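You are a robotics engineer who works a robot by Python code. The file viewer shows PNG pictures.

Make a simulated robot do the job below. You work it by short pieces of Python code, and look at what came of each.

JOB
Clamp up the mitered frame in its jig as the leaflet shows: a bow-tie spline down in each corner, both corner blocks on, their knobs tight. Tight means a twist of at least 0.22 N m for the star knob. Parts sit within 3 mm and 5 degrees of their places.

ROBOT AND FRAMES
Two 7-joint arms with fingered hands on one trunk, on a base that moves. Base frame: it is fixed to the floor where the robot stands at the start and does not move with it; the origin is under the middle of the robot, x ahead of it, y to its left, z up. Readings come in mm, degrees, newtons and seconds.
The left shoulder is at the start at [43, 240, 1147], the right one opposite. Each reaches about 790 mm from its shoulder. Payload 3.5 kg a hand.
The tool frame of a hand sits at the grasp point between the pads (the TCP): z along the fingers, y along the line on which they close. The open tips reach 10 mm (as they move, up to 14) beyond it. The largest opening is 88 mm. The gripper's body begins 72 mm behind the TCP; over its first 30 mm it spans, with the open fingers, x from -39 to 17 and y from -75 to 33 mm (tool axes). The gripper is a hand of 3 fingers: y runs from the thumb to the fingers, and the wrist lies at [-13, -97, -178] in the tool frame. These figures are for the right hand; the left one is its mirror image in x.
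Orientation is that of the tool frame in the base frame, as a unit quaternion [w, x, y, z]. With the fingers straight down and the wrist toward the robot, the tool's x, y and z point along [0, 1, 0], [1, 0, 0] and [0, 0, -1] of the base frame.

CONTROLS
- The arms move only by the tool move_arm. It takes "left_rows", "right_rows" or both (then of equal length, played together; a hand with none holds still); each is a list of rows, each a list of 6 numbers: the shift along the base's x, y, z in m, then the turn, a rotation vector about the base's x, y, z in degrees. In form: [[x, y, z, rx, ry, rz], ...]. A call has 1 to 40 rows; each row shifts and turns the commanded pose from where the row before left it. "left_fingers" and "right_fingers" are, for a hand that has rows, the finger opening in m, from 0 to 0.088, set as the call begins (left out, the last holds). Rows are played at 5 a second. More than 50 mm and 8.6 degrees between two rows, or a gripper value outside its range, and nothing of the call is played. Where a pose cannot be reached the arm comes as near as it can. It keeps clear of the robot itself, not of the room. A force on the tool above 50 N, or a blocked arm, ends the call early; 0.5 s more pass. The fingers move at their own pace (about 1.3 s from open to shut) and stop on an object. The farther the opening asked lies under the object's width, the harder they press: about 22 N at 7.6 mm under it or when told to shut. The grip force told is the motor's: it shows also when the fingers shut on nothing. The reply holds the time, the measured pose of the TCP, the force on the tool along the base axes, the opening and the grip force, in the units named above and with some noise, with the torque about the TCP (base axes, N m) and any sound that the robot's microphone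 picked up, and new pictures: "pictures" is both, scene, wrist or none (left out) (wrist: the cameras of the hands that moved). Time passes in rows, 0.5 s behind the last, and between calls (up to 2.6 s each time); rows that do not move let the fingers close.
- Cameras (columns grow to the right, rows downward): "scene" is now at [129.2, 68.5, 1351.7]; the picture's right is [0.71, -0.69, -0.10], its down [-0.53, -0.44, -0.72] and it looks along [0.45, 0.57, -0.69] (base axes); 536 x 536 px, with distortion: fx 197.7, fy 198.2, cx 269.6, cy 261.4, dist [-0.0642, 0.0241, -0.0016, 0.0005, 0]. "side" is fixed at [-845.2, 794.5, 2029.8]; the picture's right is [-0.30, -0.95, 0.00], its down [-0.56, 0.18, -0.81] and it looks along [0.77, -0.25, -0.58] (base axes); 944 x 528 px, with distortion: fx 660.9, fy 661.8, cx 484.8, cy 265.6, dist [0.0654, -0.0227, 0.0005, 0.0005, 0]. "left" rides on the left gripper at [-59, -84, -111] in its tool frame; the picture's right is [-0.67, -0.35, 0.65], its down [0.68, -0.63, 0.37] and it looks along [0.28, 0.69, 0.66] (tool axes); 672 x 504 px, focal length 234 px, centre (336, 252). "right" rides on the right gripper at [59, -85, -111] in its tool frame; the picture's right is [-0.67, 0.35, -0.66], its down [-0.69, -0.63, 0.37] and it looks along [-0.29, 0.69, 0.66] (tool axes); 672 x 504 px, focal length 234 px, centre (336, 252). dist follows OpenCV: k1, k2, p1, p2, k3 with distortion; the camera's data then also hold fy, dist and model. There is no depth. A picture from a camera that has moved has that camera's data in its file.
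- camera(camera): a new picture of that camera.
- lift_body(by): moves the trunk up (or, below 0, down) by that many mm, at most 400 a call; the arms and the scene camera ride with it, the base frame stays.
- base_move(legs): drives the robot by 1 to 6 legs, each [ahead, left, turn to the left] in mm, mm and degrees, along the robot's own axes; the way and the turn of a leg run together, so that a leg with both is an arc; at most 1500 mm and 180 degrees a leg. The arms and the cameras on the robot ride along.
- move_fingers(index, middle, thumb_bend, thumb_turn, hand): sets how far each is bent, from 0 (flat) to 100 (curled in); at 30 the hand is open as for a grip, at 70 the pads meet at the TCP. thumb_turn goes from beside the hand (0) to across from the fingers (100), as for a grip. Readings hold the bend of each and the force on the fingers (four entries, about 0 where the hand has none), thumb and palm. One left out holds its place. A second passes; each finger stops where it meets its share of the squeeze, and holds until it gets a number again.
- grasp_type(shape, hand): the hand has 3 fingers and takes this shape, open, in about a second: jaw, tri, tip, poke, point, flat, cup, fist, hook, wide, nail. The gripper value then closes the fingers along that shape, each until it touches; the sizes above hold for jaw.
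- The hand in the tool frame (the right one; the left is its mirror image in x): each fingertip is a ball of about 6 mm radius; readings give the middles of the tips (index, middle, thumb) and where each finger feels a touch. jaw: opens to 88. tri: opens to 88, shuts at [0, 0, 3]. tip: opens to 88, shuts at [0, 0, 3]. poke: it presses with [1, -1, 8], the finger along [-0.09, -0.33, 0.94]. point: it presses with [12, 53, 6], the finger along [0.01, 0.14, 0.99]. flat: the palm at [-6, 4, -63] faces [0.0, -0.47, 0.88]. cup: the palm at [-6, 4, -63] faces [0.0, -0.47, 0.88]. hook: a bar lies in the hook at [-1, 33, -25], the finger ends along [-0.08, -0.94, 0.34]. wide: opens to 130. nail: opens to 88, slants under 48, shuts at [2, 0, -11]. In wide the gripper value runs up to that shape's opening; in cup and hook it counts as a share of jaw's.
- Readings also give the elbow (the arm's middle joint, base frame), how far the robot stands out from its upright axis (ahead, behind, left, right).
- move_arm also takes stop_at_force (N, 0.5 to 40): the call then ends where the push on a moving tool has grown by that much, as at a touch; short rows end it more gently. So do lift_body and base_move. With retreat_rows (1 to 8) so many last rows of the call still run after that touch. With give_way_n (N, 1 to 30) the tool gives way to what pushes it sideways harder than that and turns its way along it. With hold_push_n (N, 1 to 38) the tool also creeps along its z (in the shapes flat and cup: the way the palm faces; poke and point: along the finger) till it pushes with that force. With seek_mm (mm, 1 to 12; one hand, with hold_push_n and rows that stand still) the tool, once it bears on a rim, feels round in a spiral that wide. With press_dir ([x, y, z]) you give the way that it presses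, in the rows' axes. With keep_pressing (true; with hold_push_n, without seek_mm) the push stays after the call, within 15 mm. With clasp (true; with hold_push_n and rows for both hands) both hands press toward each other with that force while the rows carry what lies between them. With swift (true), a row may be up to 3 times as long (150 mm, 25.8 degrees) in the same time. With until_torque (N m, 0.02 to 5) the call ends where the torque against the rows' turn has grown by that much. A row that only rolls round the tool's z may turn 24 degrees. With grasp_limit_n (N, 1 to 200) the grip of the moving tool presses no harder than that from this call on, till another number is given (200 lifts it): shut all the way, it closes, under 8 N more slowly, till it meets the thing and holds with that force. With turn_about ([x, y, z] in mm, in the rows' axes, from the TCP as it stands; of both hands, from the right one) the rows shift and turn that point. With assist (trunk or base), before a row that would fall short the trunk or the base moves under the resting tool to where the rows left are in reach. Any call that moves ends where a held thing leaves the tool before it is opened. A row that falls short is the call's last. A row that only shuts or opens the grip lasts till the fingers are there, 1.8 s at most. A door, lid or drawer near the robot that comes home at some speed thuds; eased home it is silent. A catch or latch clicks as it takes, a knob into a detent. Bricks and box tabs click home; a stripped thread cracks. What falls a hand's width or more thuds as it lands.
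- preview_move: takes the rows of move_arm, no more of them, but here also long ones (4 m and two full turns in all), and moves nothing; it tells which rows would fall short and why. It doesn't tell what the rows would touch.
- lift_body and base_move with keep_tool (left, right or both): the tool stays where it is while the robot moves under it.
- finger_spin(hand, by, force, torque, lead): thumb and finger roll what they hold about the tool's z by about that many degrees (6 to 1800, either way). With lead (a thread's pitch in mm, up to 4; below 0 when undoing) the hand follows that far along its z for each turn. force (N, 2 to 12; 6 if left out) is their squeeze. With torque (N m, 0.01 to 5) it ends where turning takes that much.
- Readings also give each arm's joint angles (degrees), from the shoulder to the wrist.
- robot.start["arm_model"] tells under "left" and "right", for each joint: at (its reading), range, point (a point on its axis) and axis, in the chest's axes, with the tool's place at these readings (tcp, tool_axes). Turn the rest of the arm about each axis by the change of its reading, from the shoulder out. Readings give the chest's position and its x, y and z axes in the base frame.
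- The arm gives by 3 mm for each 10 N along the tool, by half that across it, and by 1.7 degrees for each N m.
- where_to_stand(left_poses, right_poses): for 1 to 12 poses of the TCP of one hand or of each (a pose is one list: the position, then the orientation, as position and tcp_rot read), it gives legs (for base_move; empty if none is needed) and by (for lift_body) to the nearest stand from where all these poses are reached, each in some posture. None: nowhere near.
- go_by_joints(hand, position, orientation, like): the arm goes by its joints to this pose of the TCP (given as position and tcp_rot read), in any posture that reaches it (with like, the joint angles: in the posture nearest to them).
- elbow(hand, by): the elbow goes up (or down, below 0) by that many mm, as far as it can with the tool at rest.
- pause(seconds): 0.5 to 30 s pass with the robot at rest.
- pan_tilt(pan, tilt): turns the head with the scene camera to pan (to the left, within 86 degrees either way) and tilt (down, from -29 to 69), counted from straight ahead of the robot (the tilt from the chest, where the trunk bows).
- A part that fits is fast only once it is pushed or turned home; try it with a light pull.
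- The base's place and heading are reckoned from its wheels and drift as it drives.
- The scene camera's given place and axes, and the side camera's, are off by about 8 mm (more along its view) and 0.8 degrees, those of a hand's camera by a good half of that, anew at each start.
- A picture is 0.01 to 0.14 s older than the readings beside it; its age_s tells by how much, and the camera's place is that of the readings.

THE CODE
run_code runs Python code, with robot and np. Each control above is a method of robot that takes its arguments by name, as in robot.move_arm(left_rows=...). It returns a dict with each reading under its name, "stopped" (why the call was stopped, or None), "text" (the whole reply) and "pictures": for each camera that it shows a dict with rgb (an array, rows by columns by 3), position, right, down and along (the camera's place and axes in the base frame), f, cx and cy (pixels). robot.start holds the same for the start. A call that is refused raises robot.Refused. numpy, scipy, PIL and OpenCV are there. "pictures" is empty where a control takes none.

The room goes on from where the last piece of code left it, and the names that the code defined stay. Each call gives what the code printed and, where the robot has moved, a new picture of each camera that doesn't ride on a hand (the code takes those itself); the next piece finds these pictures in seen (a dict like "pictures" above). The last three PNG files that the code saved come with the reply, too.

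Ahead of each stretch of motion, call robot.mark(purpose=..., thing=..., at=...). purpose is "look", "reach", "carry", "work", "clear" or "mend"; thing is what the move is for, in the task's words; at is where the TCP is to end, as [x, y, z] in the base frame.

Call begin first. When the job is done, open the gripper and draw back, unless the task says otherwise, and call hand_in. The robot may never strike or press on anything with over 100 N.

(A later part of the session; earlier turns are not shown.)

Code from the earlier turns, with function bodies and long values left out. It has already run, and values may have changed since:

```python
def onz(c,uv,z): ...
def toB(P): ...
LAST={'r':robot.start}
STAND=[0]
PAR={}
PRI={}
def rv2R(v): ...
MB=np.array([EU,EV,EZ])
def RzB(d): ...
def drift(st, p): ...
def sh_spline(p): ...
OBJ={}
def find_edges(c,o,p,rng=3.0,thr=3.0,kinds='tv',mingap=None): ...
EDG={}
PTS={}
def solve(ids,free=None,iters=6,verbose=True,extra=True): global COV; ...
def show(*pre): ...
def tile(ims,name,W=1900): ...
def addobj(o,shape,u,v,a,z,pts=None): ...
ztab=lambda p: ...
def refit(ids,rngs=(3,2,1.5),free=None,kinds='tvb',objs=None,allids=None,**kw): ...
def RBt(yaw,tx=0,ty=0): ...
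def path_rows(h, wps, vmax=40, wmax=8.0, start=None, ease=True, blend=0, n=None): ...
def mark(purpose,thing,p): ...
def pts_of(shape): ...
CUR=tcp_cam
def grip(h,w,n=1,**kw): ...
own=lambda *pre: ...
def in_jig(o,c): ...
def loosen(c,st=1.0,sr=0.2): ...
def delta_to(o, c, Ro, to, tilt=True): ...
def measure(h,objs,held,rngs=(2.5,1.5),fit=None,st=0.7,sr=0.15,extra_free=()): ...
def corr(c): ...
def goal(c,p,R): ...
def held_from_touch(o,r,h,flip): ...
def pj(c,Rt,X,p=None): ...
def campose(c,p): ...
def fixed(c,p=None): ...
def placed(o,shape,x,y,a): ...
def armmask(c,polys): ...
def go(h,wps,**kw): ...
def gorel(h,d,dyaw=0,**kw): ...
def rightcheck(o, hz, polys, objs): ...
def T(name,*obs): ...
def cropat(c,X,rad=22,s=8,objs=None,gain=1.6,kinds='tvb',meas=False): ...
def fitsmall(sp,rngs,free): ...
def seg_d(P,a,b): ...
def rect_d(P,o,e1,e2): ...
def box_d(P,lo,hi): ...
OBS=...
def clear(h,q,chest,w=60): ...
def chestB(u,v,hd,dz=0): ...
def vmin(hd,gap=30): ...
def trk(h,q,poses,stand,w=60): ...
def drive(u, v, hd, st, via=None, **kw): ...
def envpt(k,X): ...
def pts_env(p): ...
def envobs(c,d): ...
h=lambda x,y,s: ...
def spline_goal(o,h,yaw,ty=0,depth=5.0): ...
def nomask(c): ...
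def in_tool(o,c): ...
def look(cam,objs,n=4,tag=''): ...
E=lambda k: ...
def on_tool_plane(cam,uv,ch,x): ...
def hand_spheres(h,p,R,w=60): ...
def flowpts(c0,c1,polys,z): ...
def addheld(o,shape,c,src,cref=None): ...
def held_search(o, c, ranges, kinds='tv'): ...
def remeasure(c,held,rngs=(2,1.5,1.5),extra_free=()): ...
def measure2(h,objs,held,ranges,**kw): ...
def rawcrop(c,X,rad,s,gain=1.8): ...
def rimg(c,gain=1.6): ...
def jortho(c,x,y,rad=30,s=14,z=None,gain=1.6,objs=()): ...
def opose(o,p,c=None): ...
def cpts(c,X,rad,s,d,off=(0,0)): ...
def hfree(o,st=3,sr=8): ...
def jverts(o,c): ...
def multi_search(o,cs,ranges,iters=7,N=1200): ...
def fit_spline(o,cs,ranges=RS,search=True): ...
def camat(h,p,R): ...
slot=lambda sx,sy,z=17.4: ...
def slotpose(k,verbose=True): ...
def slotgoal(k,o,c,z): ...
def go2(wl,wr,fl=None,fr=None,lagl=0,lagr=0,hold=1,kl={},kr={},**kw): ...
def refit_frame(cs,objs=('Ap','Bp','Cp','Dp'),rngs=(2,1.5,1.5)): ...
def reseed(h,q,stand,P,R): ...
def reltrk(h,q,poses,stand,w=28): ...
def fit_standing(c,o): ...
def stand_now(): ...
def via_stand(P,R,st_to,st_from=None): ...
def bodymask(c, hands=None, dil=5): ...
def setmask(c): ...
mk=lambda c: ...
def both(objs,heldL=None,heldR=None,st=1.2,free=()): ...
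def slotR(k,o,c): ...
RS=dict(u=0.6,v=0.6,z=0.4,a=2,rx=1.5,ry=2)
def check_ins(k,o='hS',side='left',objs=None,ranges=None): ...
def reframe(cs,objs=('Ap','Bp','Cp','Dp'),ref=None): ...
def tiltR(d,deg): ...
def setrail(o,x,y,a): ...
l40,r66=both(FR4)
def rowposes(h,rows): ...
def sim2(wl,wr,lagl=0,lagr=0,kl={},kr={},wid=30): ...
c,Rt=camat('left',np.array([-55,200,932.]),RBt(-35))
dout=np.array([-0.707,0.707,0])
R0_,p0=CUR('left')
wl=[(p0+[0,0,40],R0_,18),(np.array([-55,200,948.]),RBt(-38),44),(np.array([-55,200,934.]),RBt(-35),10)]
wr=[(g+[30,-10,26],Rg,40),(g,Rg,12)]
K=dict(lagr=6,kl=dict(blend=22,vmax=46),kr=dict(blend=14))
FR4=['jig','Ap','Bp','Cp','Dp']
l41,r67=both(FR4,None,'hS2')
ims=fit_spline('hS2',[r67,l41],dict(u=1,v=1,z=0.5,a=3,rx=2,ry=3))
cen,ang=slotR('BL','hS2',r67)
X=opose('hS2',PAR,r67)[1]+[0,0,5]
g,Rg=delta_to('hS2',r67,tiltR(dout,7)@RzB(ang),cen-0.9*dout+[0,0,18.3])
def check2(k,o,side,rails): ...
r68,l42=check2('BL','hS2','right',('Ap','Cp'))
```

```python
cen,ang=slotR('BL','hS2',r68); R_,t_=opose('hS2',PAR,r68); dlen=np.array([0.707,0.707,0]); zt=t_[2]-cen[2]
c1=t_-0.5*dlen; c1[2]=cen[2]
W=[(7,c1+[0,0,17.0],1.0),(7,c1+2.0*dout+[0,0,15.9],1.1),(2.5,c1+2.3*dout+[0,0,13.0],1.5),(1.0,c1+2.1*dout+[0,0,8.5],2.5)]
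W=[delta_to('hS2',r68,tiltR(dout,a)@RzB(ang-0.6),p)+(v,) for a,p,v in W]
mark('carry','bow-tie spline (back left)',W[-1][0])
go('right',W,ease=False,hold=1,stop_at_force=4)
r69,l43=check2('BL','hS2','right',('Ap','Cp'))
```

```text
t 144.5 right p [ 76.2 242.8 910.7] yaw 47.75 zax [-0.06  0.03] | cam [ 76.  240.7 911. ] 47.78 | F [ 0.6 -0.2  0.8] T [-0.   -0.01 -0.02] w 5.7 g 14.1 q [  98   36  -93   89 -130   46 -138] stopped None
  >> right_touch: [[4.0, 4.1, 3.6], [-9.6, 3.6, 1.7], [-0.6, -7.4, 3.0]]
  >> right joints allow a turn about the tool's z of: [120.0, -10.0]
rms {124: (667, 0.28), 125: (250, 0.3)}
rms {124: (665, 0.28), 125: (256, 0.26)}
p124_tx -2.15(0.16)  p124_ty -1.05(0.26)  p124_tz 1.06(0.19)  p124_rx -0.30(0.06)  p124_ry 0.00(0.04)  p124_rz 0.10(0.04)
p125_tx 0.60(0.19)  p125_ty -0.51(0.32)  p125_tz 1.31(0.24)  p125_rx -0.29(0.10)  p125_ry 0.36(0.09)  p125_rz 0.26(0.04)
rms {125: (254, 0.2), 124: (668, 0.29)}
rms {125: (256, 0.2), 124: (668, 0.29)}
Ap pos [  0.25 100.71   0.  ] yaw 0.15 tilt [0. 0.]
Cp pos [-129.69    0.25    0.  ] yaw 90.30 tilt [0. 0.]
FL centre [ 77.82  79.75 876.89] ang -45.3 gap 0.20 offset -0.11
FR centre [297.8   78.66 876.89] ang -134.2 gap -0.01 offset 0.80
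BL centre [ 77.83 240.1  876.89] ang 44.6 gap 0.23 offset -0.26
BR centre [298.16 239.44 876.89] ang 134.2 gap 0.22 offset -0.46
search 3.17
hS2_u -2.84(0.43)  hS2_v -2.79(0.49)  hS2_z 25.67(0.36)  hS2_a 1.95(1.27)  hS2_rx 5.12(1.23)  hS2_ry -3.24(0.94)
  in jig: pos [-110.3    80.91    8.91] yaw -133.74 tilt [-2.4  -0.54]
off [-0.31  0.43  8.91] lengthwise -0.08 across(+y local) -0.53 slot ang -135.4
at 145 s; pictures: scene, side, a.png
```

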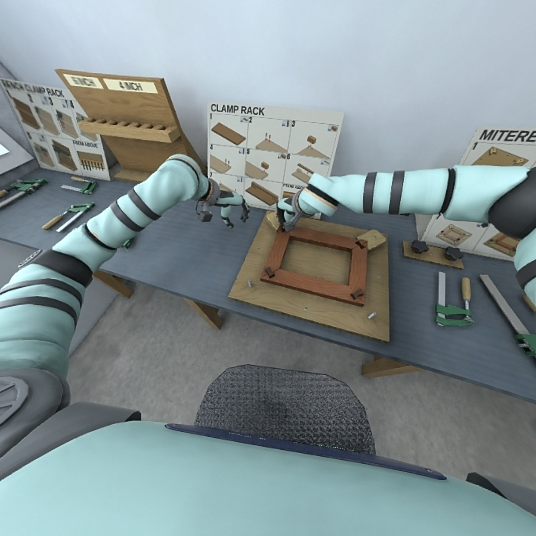

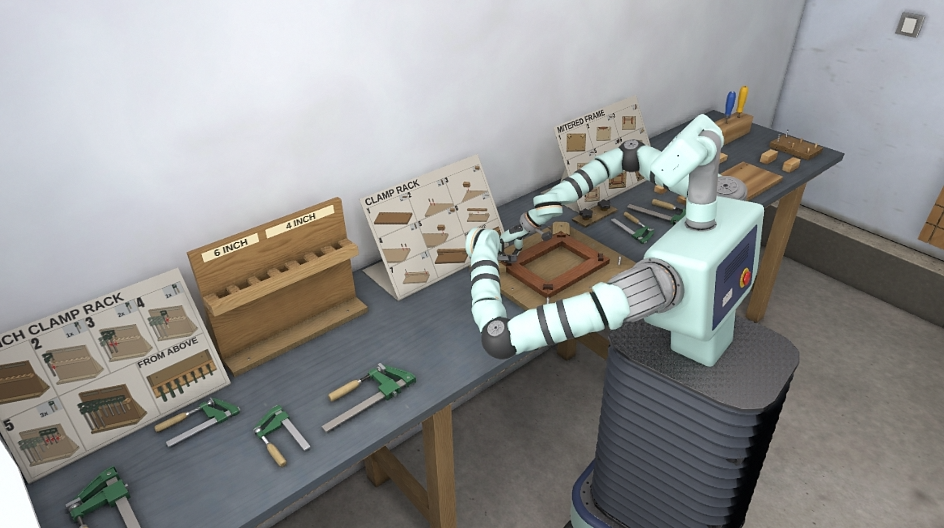

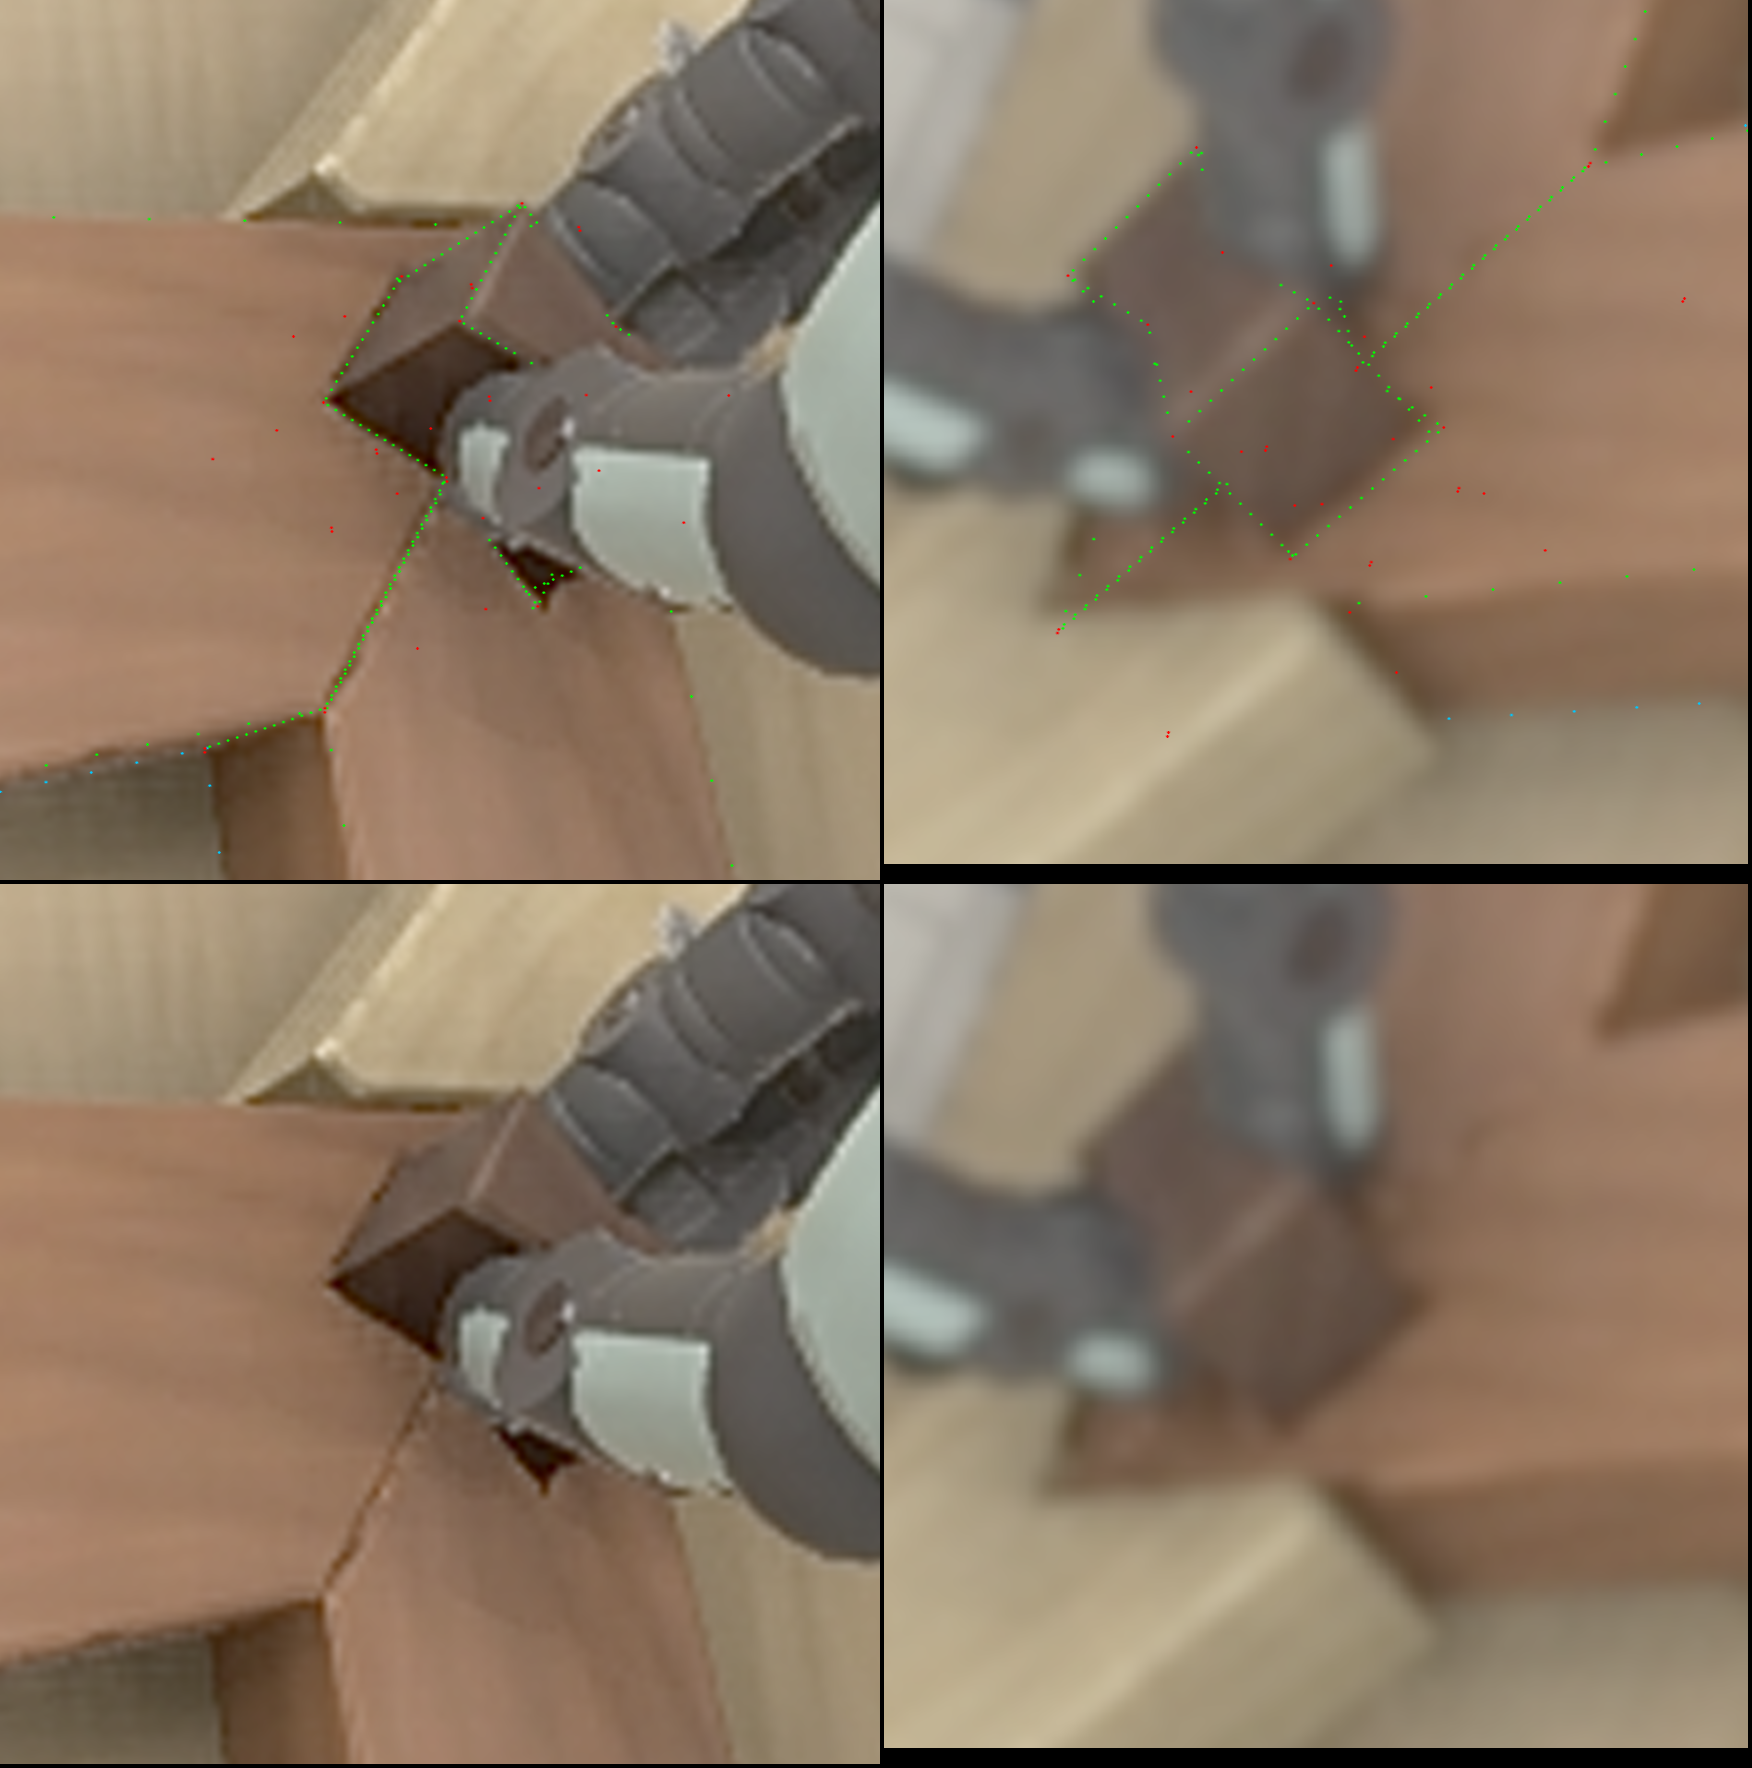

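```python
mark('clear','bow-tie spline (back left)',CUR('right')[1])
grip('right',28,n=1)
cen,ang=slotpose('BL'); addobj('P3',sh_spline,cen[0],cen[1],ang,'zj',pts_of(sh_spline))
l44,r70=both(FR4)
for c in (l44,r70): c['objs']=FR4+['P3']
X=cen+[0,0,20]
tile([cropat(l44,X,36,12,['P3'],gain=1.9),cropat(r70,X,55,8,['P3'],gain=1.9)],'a.png')
s32=look('scene',FR4); refit([s32['id']],(3,2),free=own('p%d_'%s32['id']),extra=False)
tile([cropat(s32,(450,452,874),20,20,['S3']),cropat(s32,(515,292,885),40,11,gain=1.6)],'b.png')
print(np.round(stand_now(),1))
```

```text
t 145.9 right p [ 76.  243.  910.5] yaw 47.75 zax [-0.06  0.03] | cam [ 75.8 240.8 910.9] 47.79 | F [-0.5  0.4  0.4] T [-0.04  0.01  0.02] w 27.7 g 0.1 q [  98   36  -93   89 -130   46 -138] stopped None
  >> left_mean force: [0.01, -0.02, 0.05]
  >> right_mean force: [-0.18, 0.06, 0.14]
  >> right joints allow a turn about the tool's z of: [120.0, -10.0]
  tips [[5.0, 18.8, 4.0], [-9.6, 19.7, 3.8], [0.0, -21.8, 1.2]] ff [0.0, 0.0, 0.0, 0.0, 0.1, 0.1]
BL centre [ 77.83 240.1  876.89] ang 44.6 gap 0.23 offset -0.26
rms {126: (685, 0.29), 127: (274, 0.27)}
rms {126: (679, 0.29), 127: (280, 0.28)}
p126_tx -2.05(0.16)  p126_ty -1.26(0.24)  p126_tz 0.69(0.19)  p126_rx -0.21(0.06)  p126_ry 0.04(0.04)  p126_rz 0.12(0.03)
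p127_tx 0.30(0.19)  p127_ty -0.11(0.30)  p127_tz 0.35(0.23)  p127_rx -0.19(0.10)  p127_ry 0.46(0.08)  p127_rz 0.22(0.03)
rms {128: (506, 0.23)}
[ 212.8 -307.2    9.8]
at 146 s; pictures: scene, side, a.png, b.png
```

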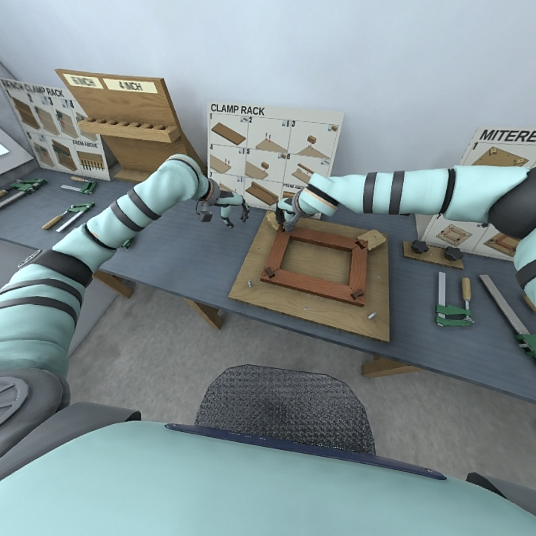

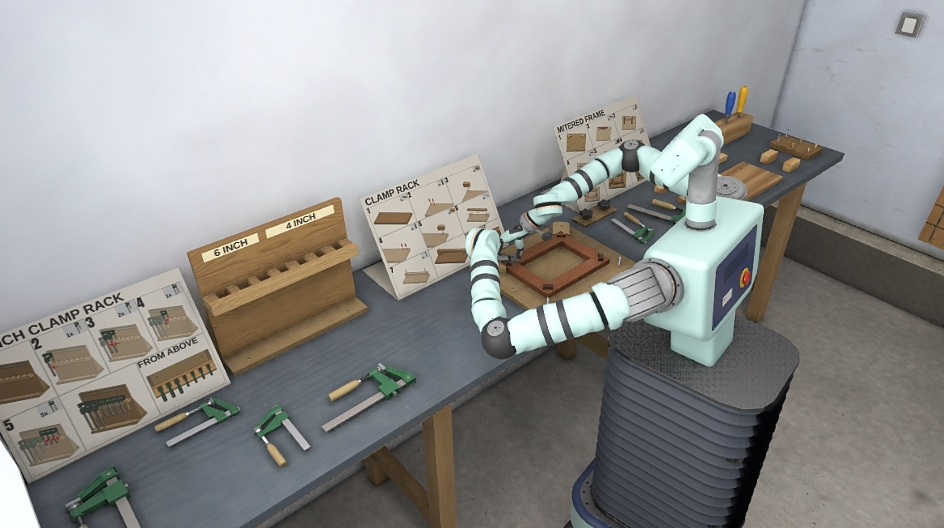

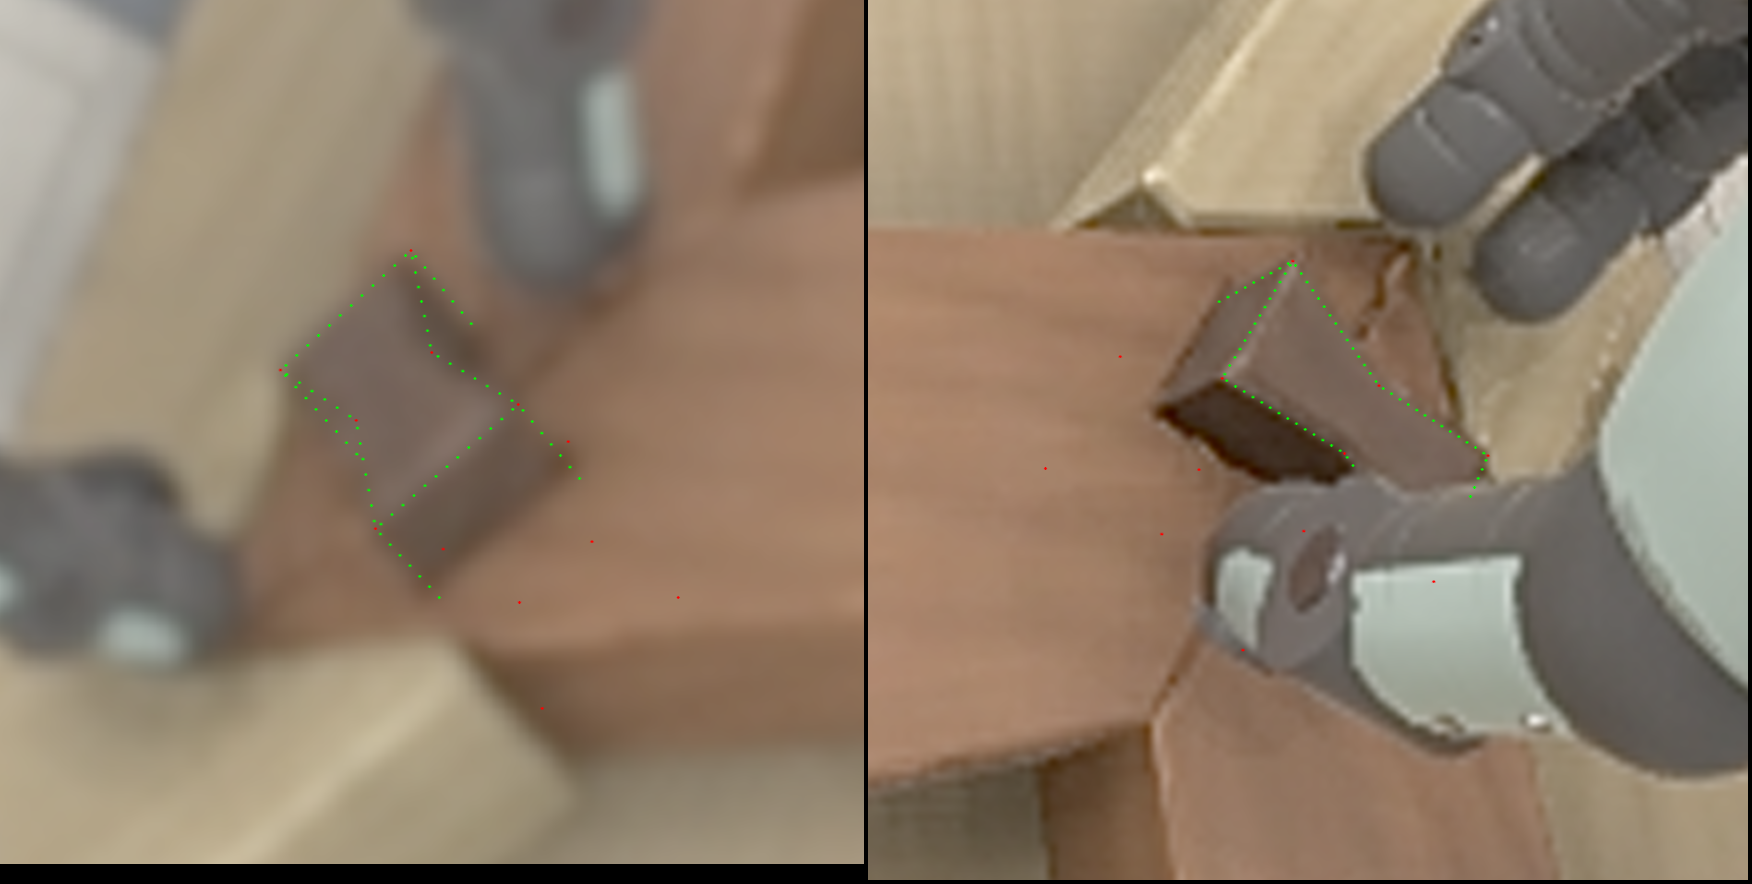

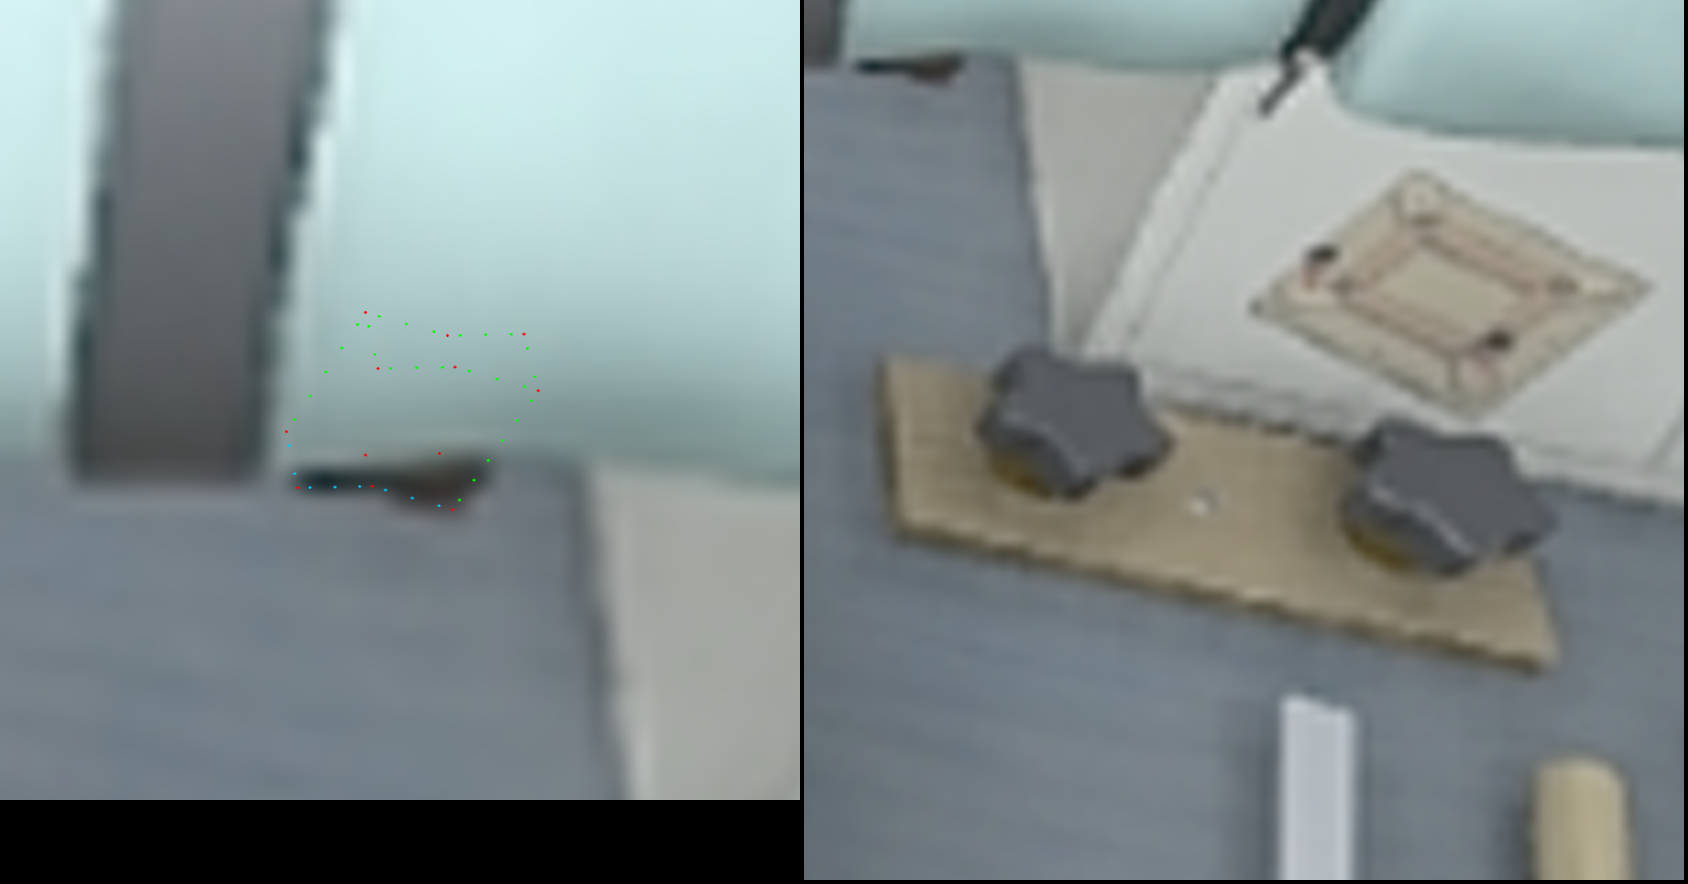

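```python
def sim1(hh,w,wid=30,**k):
    rows=path_rows(hh,w,**k); out={}
    for p,R in rowposes(hh,rows):
        P,r=hand_spheres(hh,p,R,wid)
        for n,fn in OBS.items(): out[n]=min(out.get(n,1e9),round(float((fn(P)-r).min())))
    print('rows',len(rows),{k:v for k,v in out.items() if v<60})
p3,R3=spline_goal('S3','right',3.8,-17)
Rr,pr=CUR('right'); hv=p3+[-18,0,45]
w=[(pr+[0,0,36],Rr,18),(np.array([290,330,955.]),RBt(15,0,-12),42),(hv,R3,30)]
sim1('right',w,blend=25)
mark('reach','bow-tie spline (last)',p3)
go('right',w,blend=25,hold=1)
r71=look('right',['S3'])
X3=opose('S3',PAR)[1]+[0,0,13]
tile([cropat(nomask(r71),X3,55,8,['S3'],gain=1.9),rimg(r71,1.3).astype(np.uint8)],'a.png')
```

```text
rows 15 {'wall': 53, 'leafM': 37, 'leafR': 48}
t 150.1 right p [428.1 452.8 929. ] yaw 3.92 zax [0.29 0.02] | cam [429.6 452.8 929. ] 3.97 | F [0.2 0.2 0.2] T [-0.04  0.03  0.03] w 27.9 g 0.0 q [  96   50 -103   55 -120   56 -155] stopped None
  >> right joints allow a turn about the tool's z of: [50.0, -10.0]
at 150 s; pictures: scene, side, a.png
```

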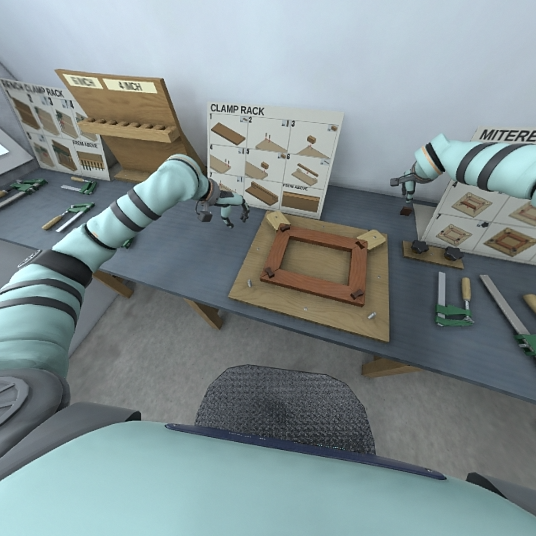

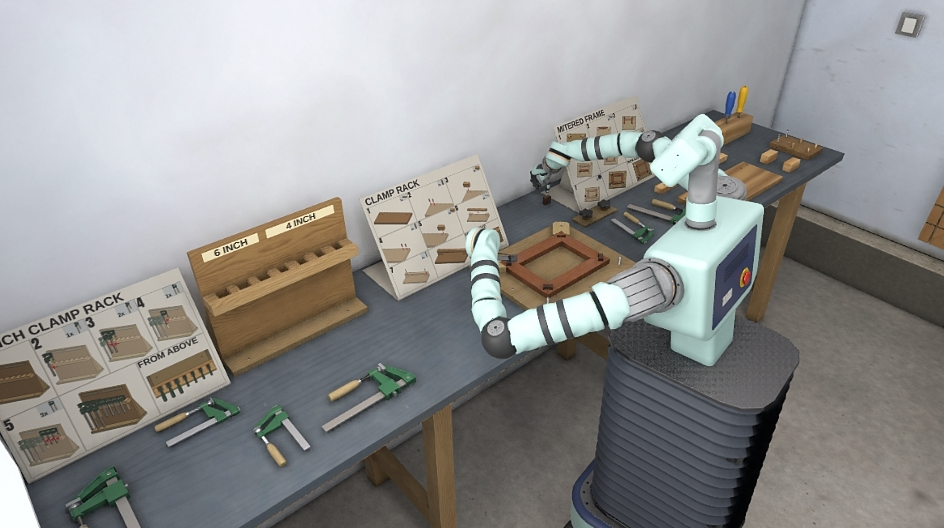

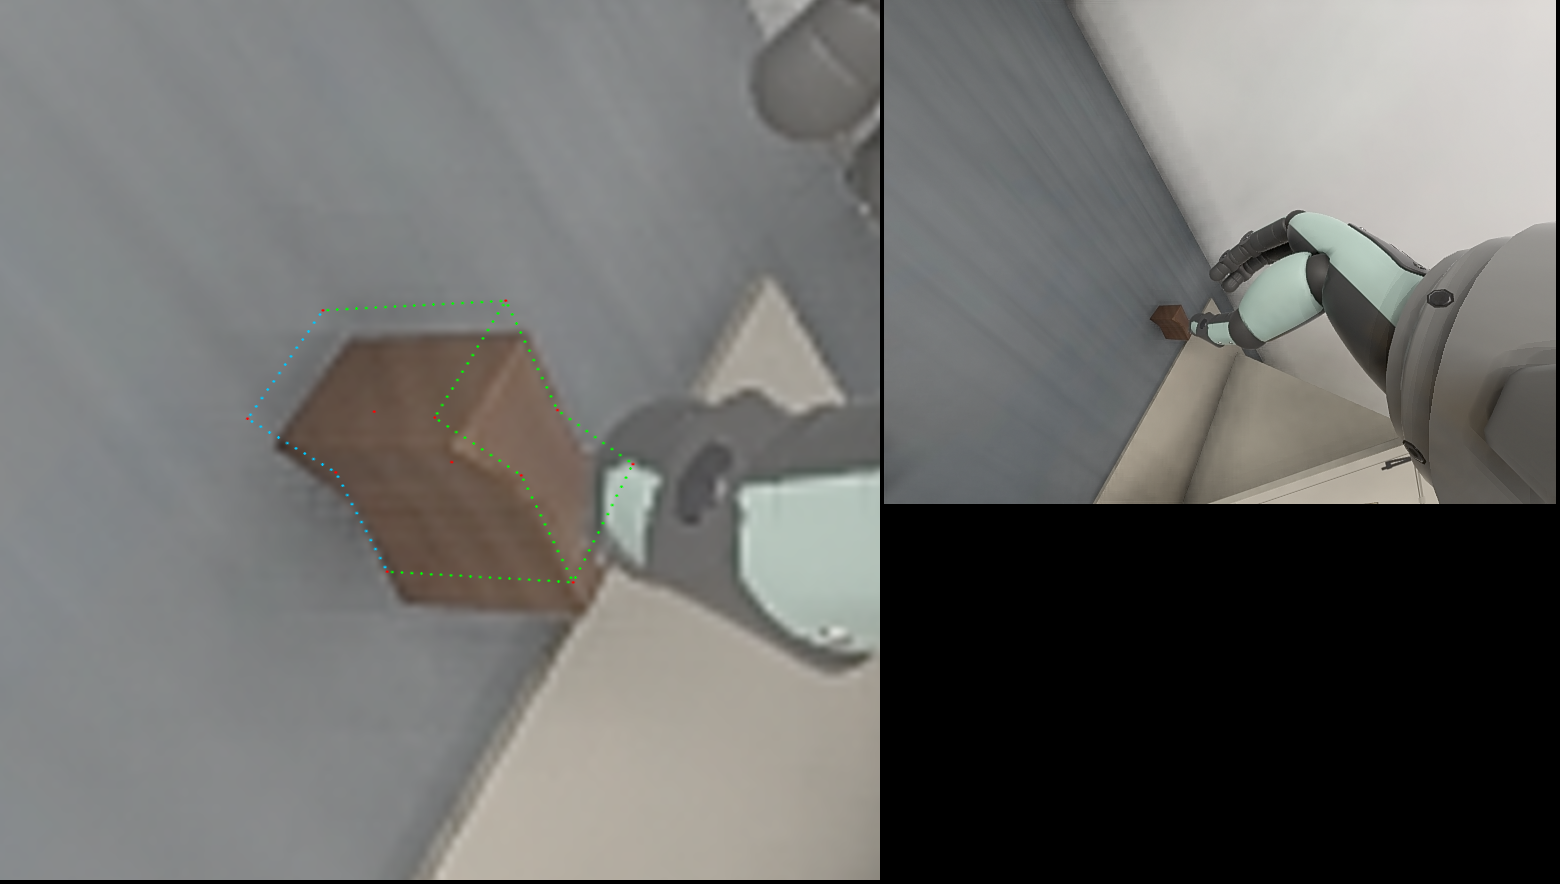

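```python
PTS[r71['id']]={'S3':cpts(r71,X3,55,8,{'w3':(274,447),'w4':(352,339),'v4':(528,330),'v3':(452,443),'w1':(403,604),'v1':(590,616)})}
# which end is which depends on the symmetric angle: try the given naming, else its half turn
for k in ('u','v'): PRI['S3_'+k]=(PAR['S3_'+k],8)
PRI['S3_a']=(PAR['S3_a'],10)
R_,t_=opose('S3',PAR); P=OBJ['S3']['pts'](PAR); Rt=campose(r71,PAR); pr_={k:pj(r71,Rt,R_@np.array(v)+t_) for k,v in P.items()}
d0=np.array([3.2,3.5]); PTS[r71['id']]['S3']={min(pr_,key=lambda k:np.linalg.norm(pr_[k]+d0-q)):q for q in PTS[r71['id']]['S3'].values()}; print(list(PTS[r71['id']]['S3']))
solve([r71['id']],free=own('S3_'),extra=False); fitsmall({'S3':[r71]},(2,1.5),own('S3_')); show('S3_')
f=fixed(r71)
for uv in [(210,502),(260,415),(300,350),(330,298)]: print(toB(onz(f,np.array(uv,float),ztab(PAR)+1)).round(1))
tile([cropat(r71,X3,55,8,['S3'],gain=1.9)],'a.png')
```

```text
['w4', 'w3', 'v3', 'v4', 'w0', 'v0']
rms {129: (12, 0.33)}
S3_u 453.87(0.18)  S3_v 451.49(0.15)  S3_a 0.87(0.80)
[487.9 345.9 861.4]
[488.7 393.8 861.4]
[492.5 451.7 861.4]
[494.5 521.5 861.4]
at 150 s; pictures: a.png
```

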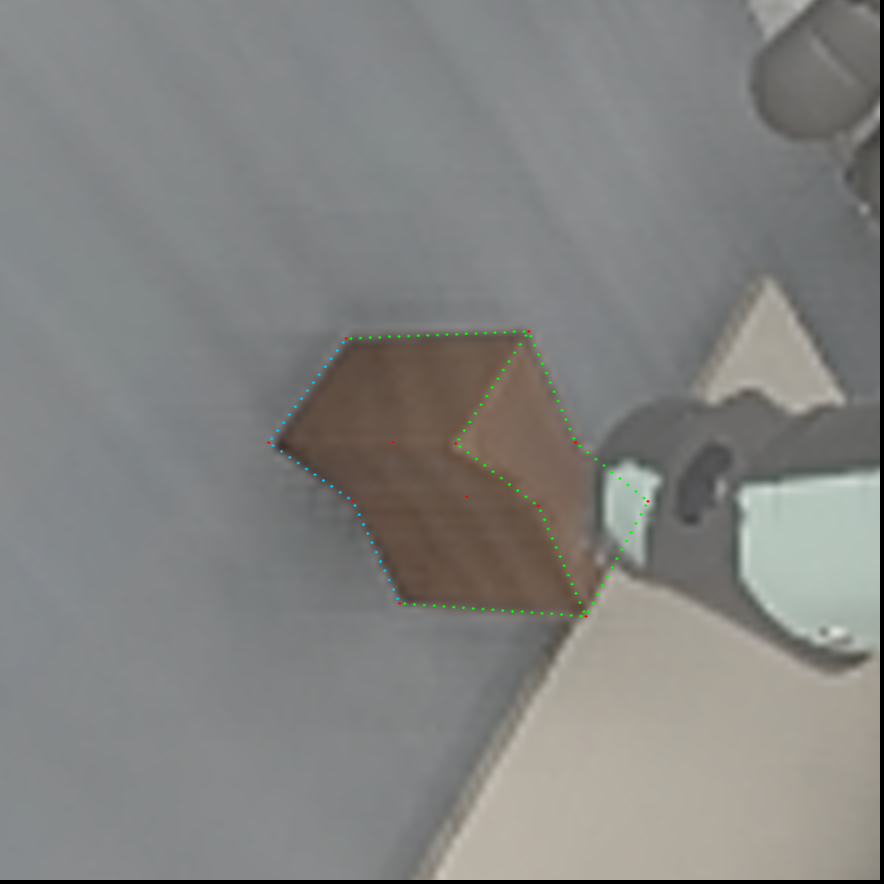

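```python
p3,R3=spline_goal('S3','right',PAR['S3_a'],-16,depth=6.0); g,Rg=goal(r71,p3,R3)
mark('reach','bow-tie spline (last)',g)
go('right',[(g+[-3,0,20],Rg,16),(g,Rg,8)],blend=6,hold=1)
r72=look('right',['S3']); fit_standing(r72,'S3')
g,Rg=goal(r72,p3,R3); print((g-CUR('right')[1]).round(1))
tile([cropat(r72,X3,55,8,['S3'],gain=1.9)],'a.png')
```

```text
t 151.6 right p [450.7 453.4 882.6] yaw 0.86 zax [0.28 0.  ] | cam [450.3 452.7 882. ] 0.83 | F [-0.4  0.4 -0.5] T [ 0.02  0.01 -0.02] w 27.9 g 0.1 q [  91   49 -103   51 -121   52 -151] stopped None
  >> right joints allow a turn about the tool's z of: [40.0, -10.0]
  in tool: top [-3.5 -1.9 -4.7] yaw 180.0 axis [-15.9  -0.1]
[ 0.  -1.8  2. ]
at 152 s; pictures: scene, side, a.png
```

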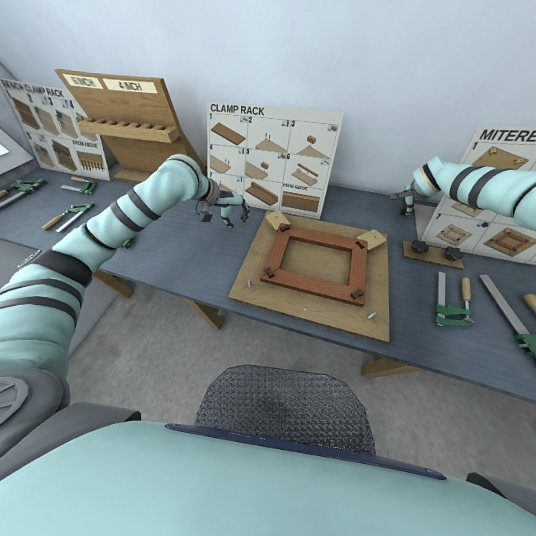

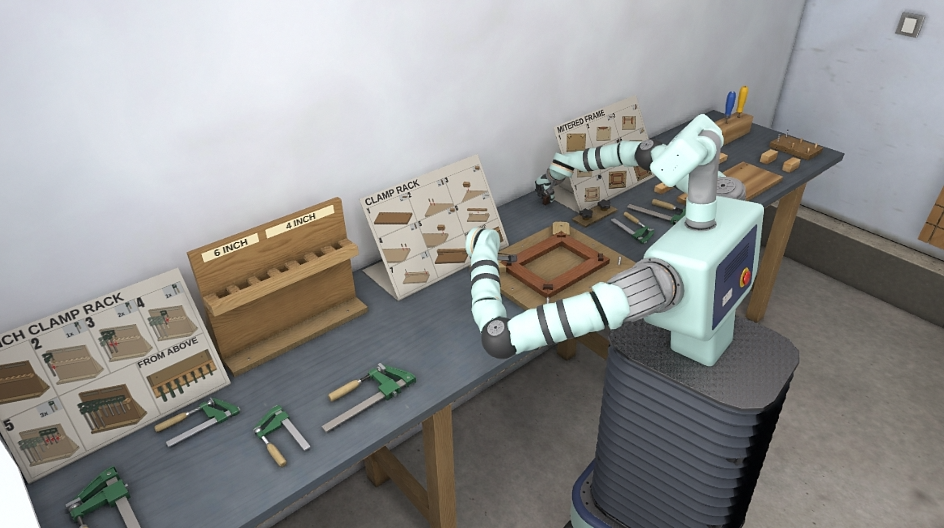

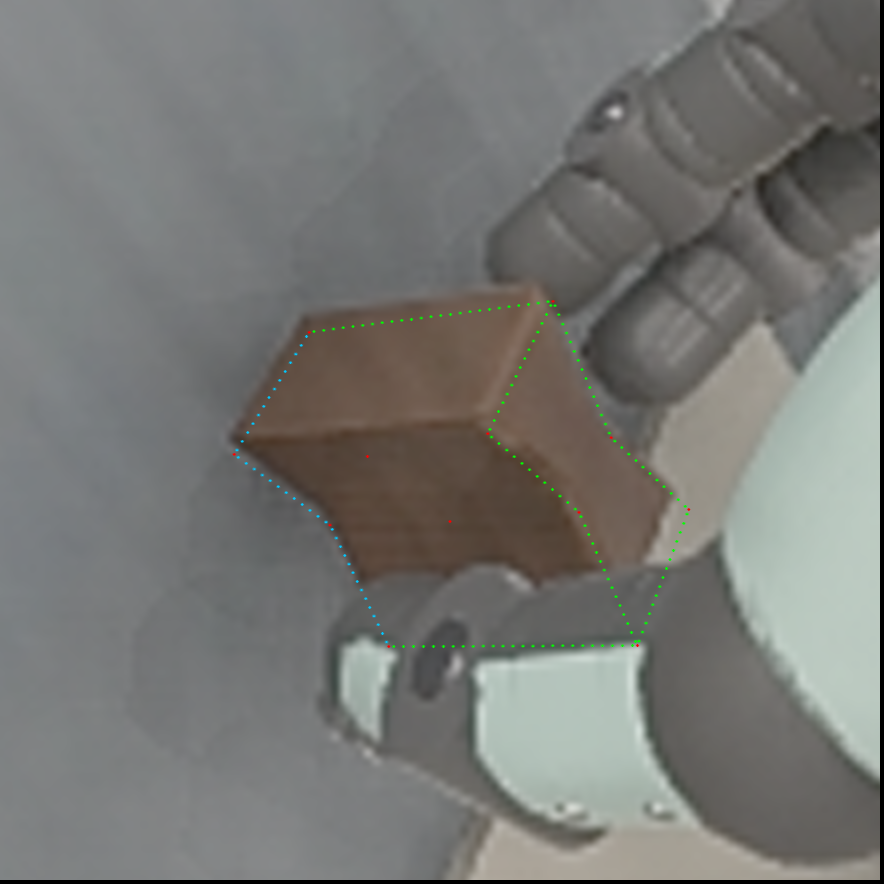

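```python
PTS[r72['id']]={'S3':cpts(r72,X3,55,8,{'w4':(229,440),'w3':(303,316),'v3':(539,282),'v4':(478,420),'v1':(672,494)})}
EDG[r72['id']]={}; loosen(r72,2,0.05); solve([r72['id']],free=own('p%d_t'%r72['id']),extra=False)
for rg in (1.5,1.5):
    EDG[r72['id']]['S3']=find_edges(r72,'S3',PAR,rng=rg,kinds='tvb',thr=2); solve([r72['id']],free=own('p%d_t'%r72['id']),iters=3,verbose=False,extra=False)
in_tool('S3',r72); show('p%d_t'%r72['id'])
g,Rg=goal(r72,p3,R3); print((g-CUR('right')[1]).round(1))
tile([cropat(r72,X3,55,8,['S3'],gain=1.9)],'a.png')
```

```text
rms {130: (10, 0.37)}
  in tool: top [-2.4 -0.5 -3.4] yaw 180.0 axis [-15.9  -0.1]
p130_tx 2.27(0.56)  p130_ty -0.66(0.61)  p130_tz 1.09(0.61)
[-0.7 -0.5  0.5]
at 152 s; pictures: a.png
```

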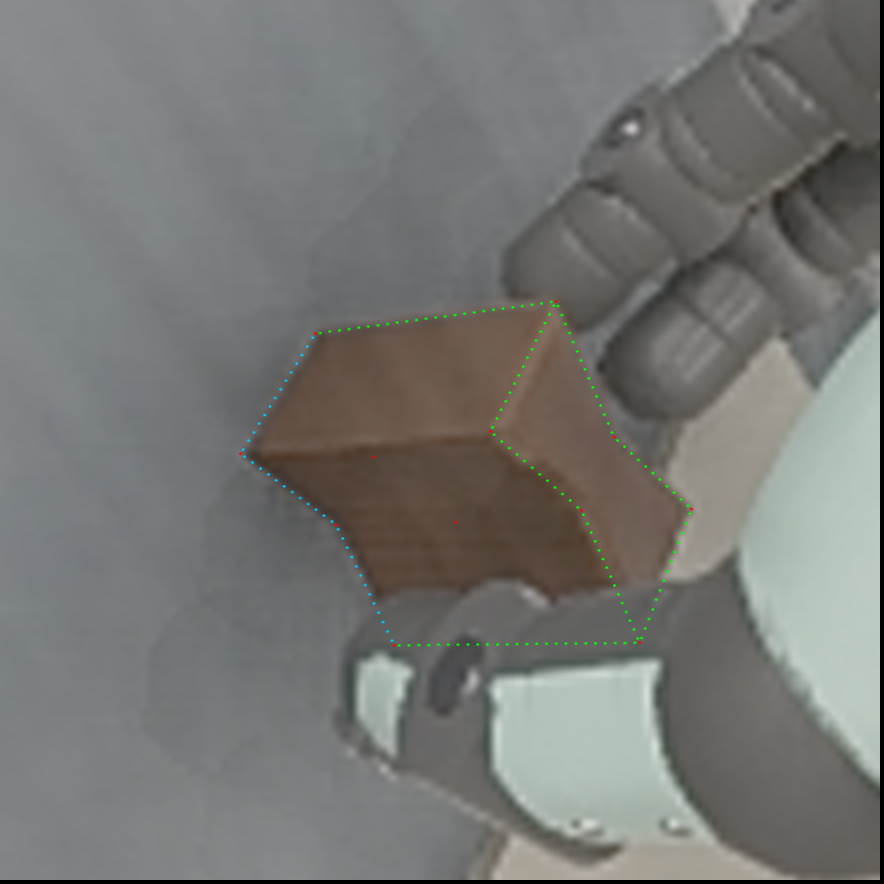

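```python
grip('right',0,n=3,grasp_limit_n=14)
r73=look('right',[]); 
for k in ('tx','ty','tz','rx','ry','rz'): PAR['p%d_%s'%(r73['id'],k)]=PAR['p%d_%s'%(r72['id'],k)]
PAR['S3_a']+=180
addheld('hS3',sh_spline,r73,'S3',r72); show('hS3_'); r73['objs']=['hS3']
ims=fit_spline('hS3',[nomask(r73)],dict(u=1,v=1,z=0.4,a=3,rx=2,ry=3)); tile(ims,'a.png')
```

```text
t 153.3 right p [450.6 453.3 882.6] yaw 0.86 zax [0.28 0.  ] | cam [450.2 452.6 881.9] 0.85 | F [0.7 0.1 0.3] T [-0.03  0.01 -0.04] w 5.4 g 13.8 q [  91   49 -103   51 -121   52 -151] stopped None
  >> left_mean force: [0.06, 0.01, 0.31]
  >> right_mean force: [-0.06, -0.14, 0.04]
  >> right_touch: [[7.3, 2.7, 3.2], [-10.4, 6.7, 2.6], [0.1, -6.6, 1.0]]
  >> right joints allow a turn about the tool's z of: [40.0, -10.0]
  tips [[7.7, 6.3, 4.1], [-8.3, 9.3, 2.6], [0.4, -11.8, 1.7]] ff [10.4, 5.7, 0.0, 0.1, 15.0, 0.1]
hS3_u 4.97(0.00)  hS3_v -0.46(0.00)  hS3_z 22.17(0.00)  hS3_a -0.02(0.00)  hS3_rx -0.09(0.00)  hS3_ry 16.06(0.00)
search 2.99
hS3_u 4.99(0.40)  hS3_v -3.58(0.50)  hS3_z 21.23(0.62)  hS3_a -1.21(1.25)  hS3_rx 5.23(1.02)  hS3_ry 16.12(0.69)
  in jig: pos [264.84 290.33 -15.65] yaw -178.43 tilt [-0.01  5.25]
at 153 s; pictures: scene, side, a.png
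```

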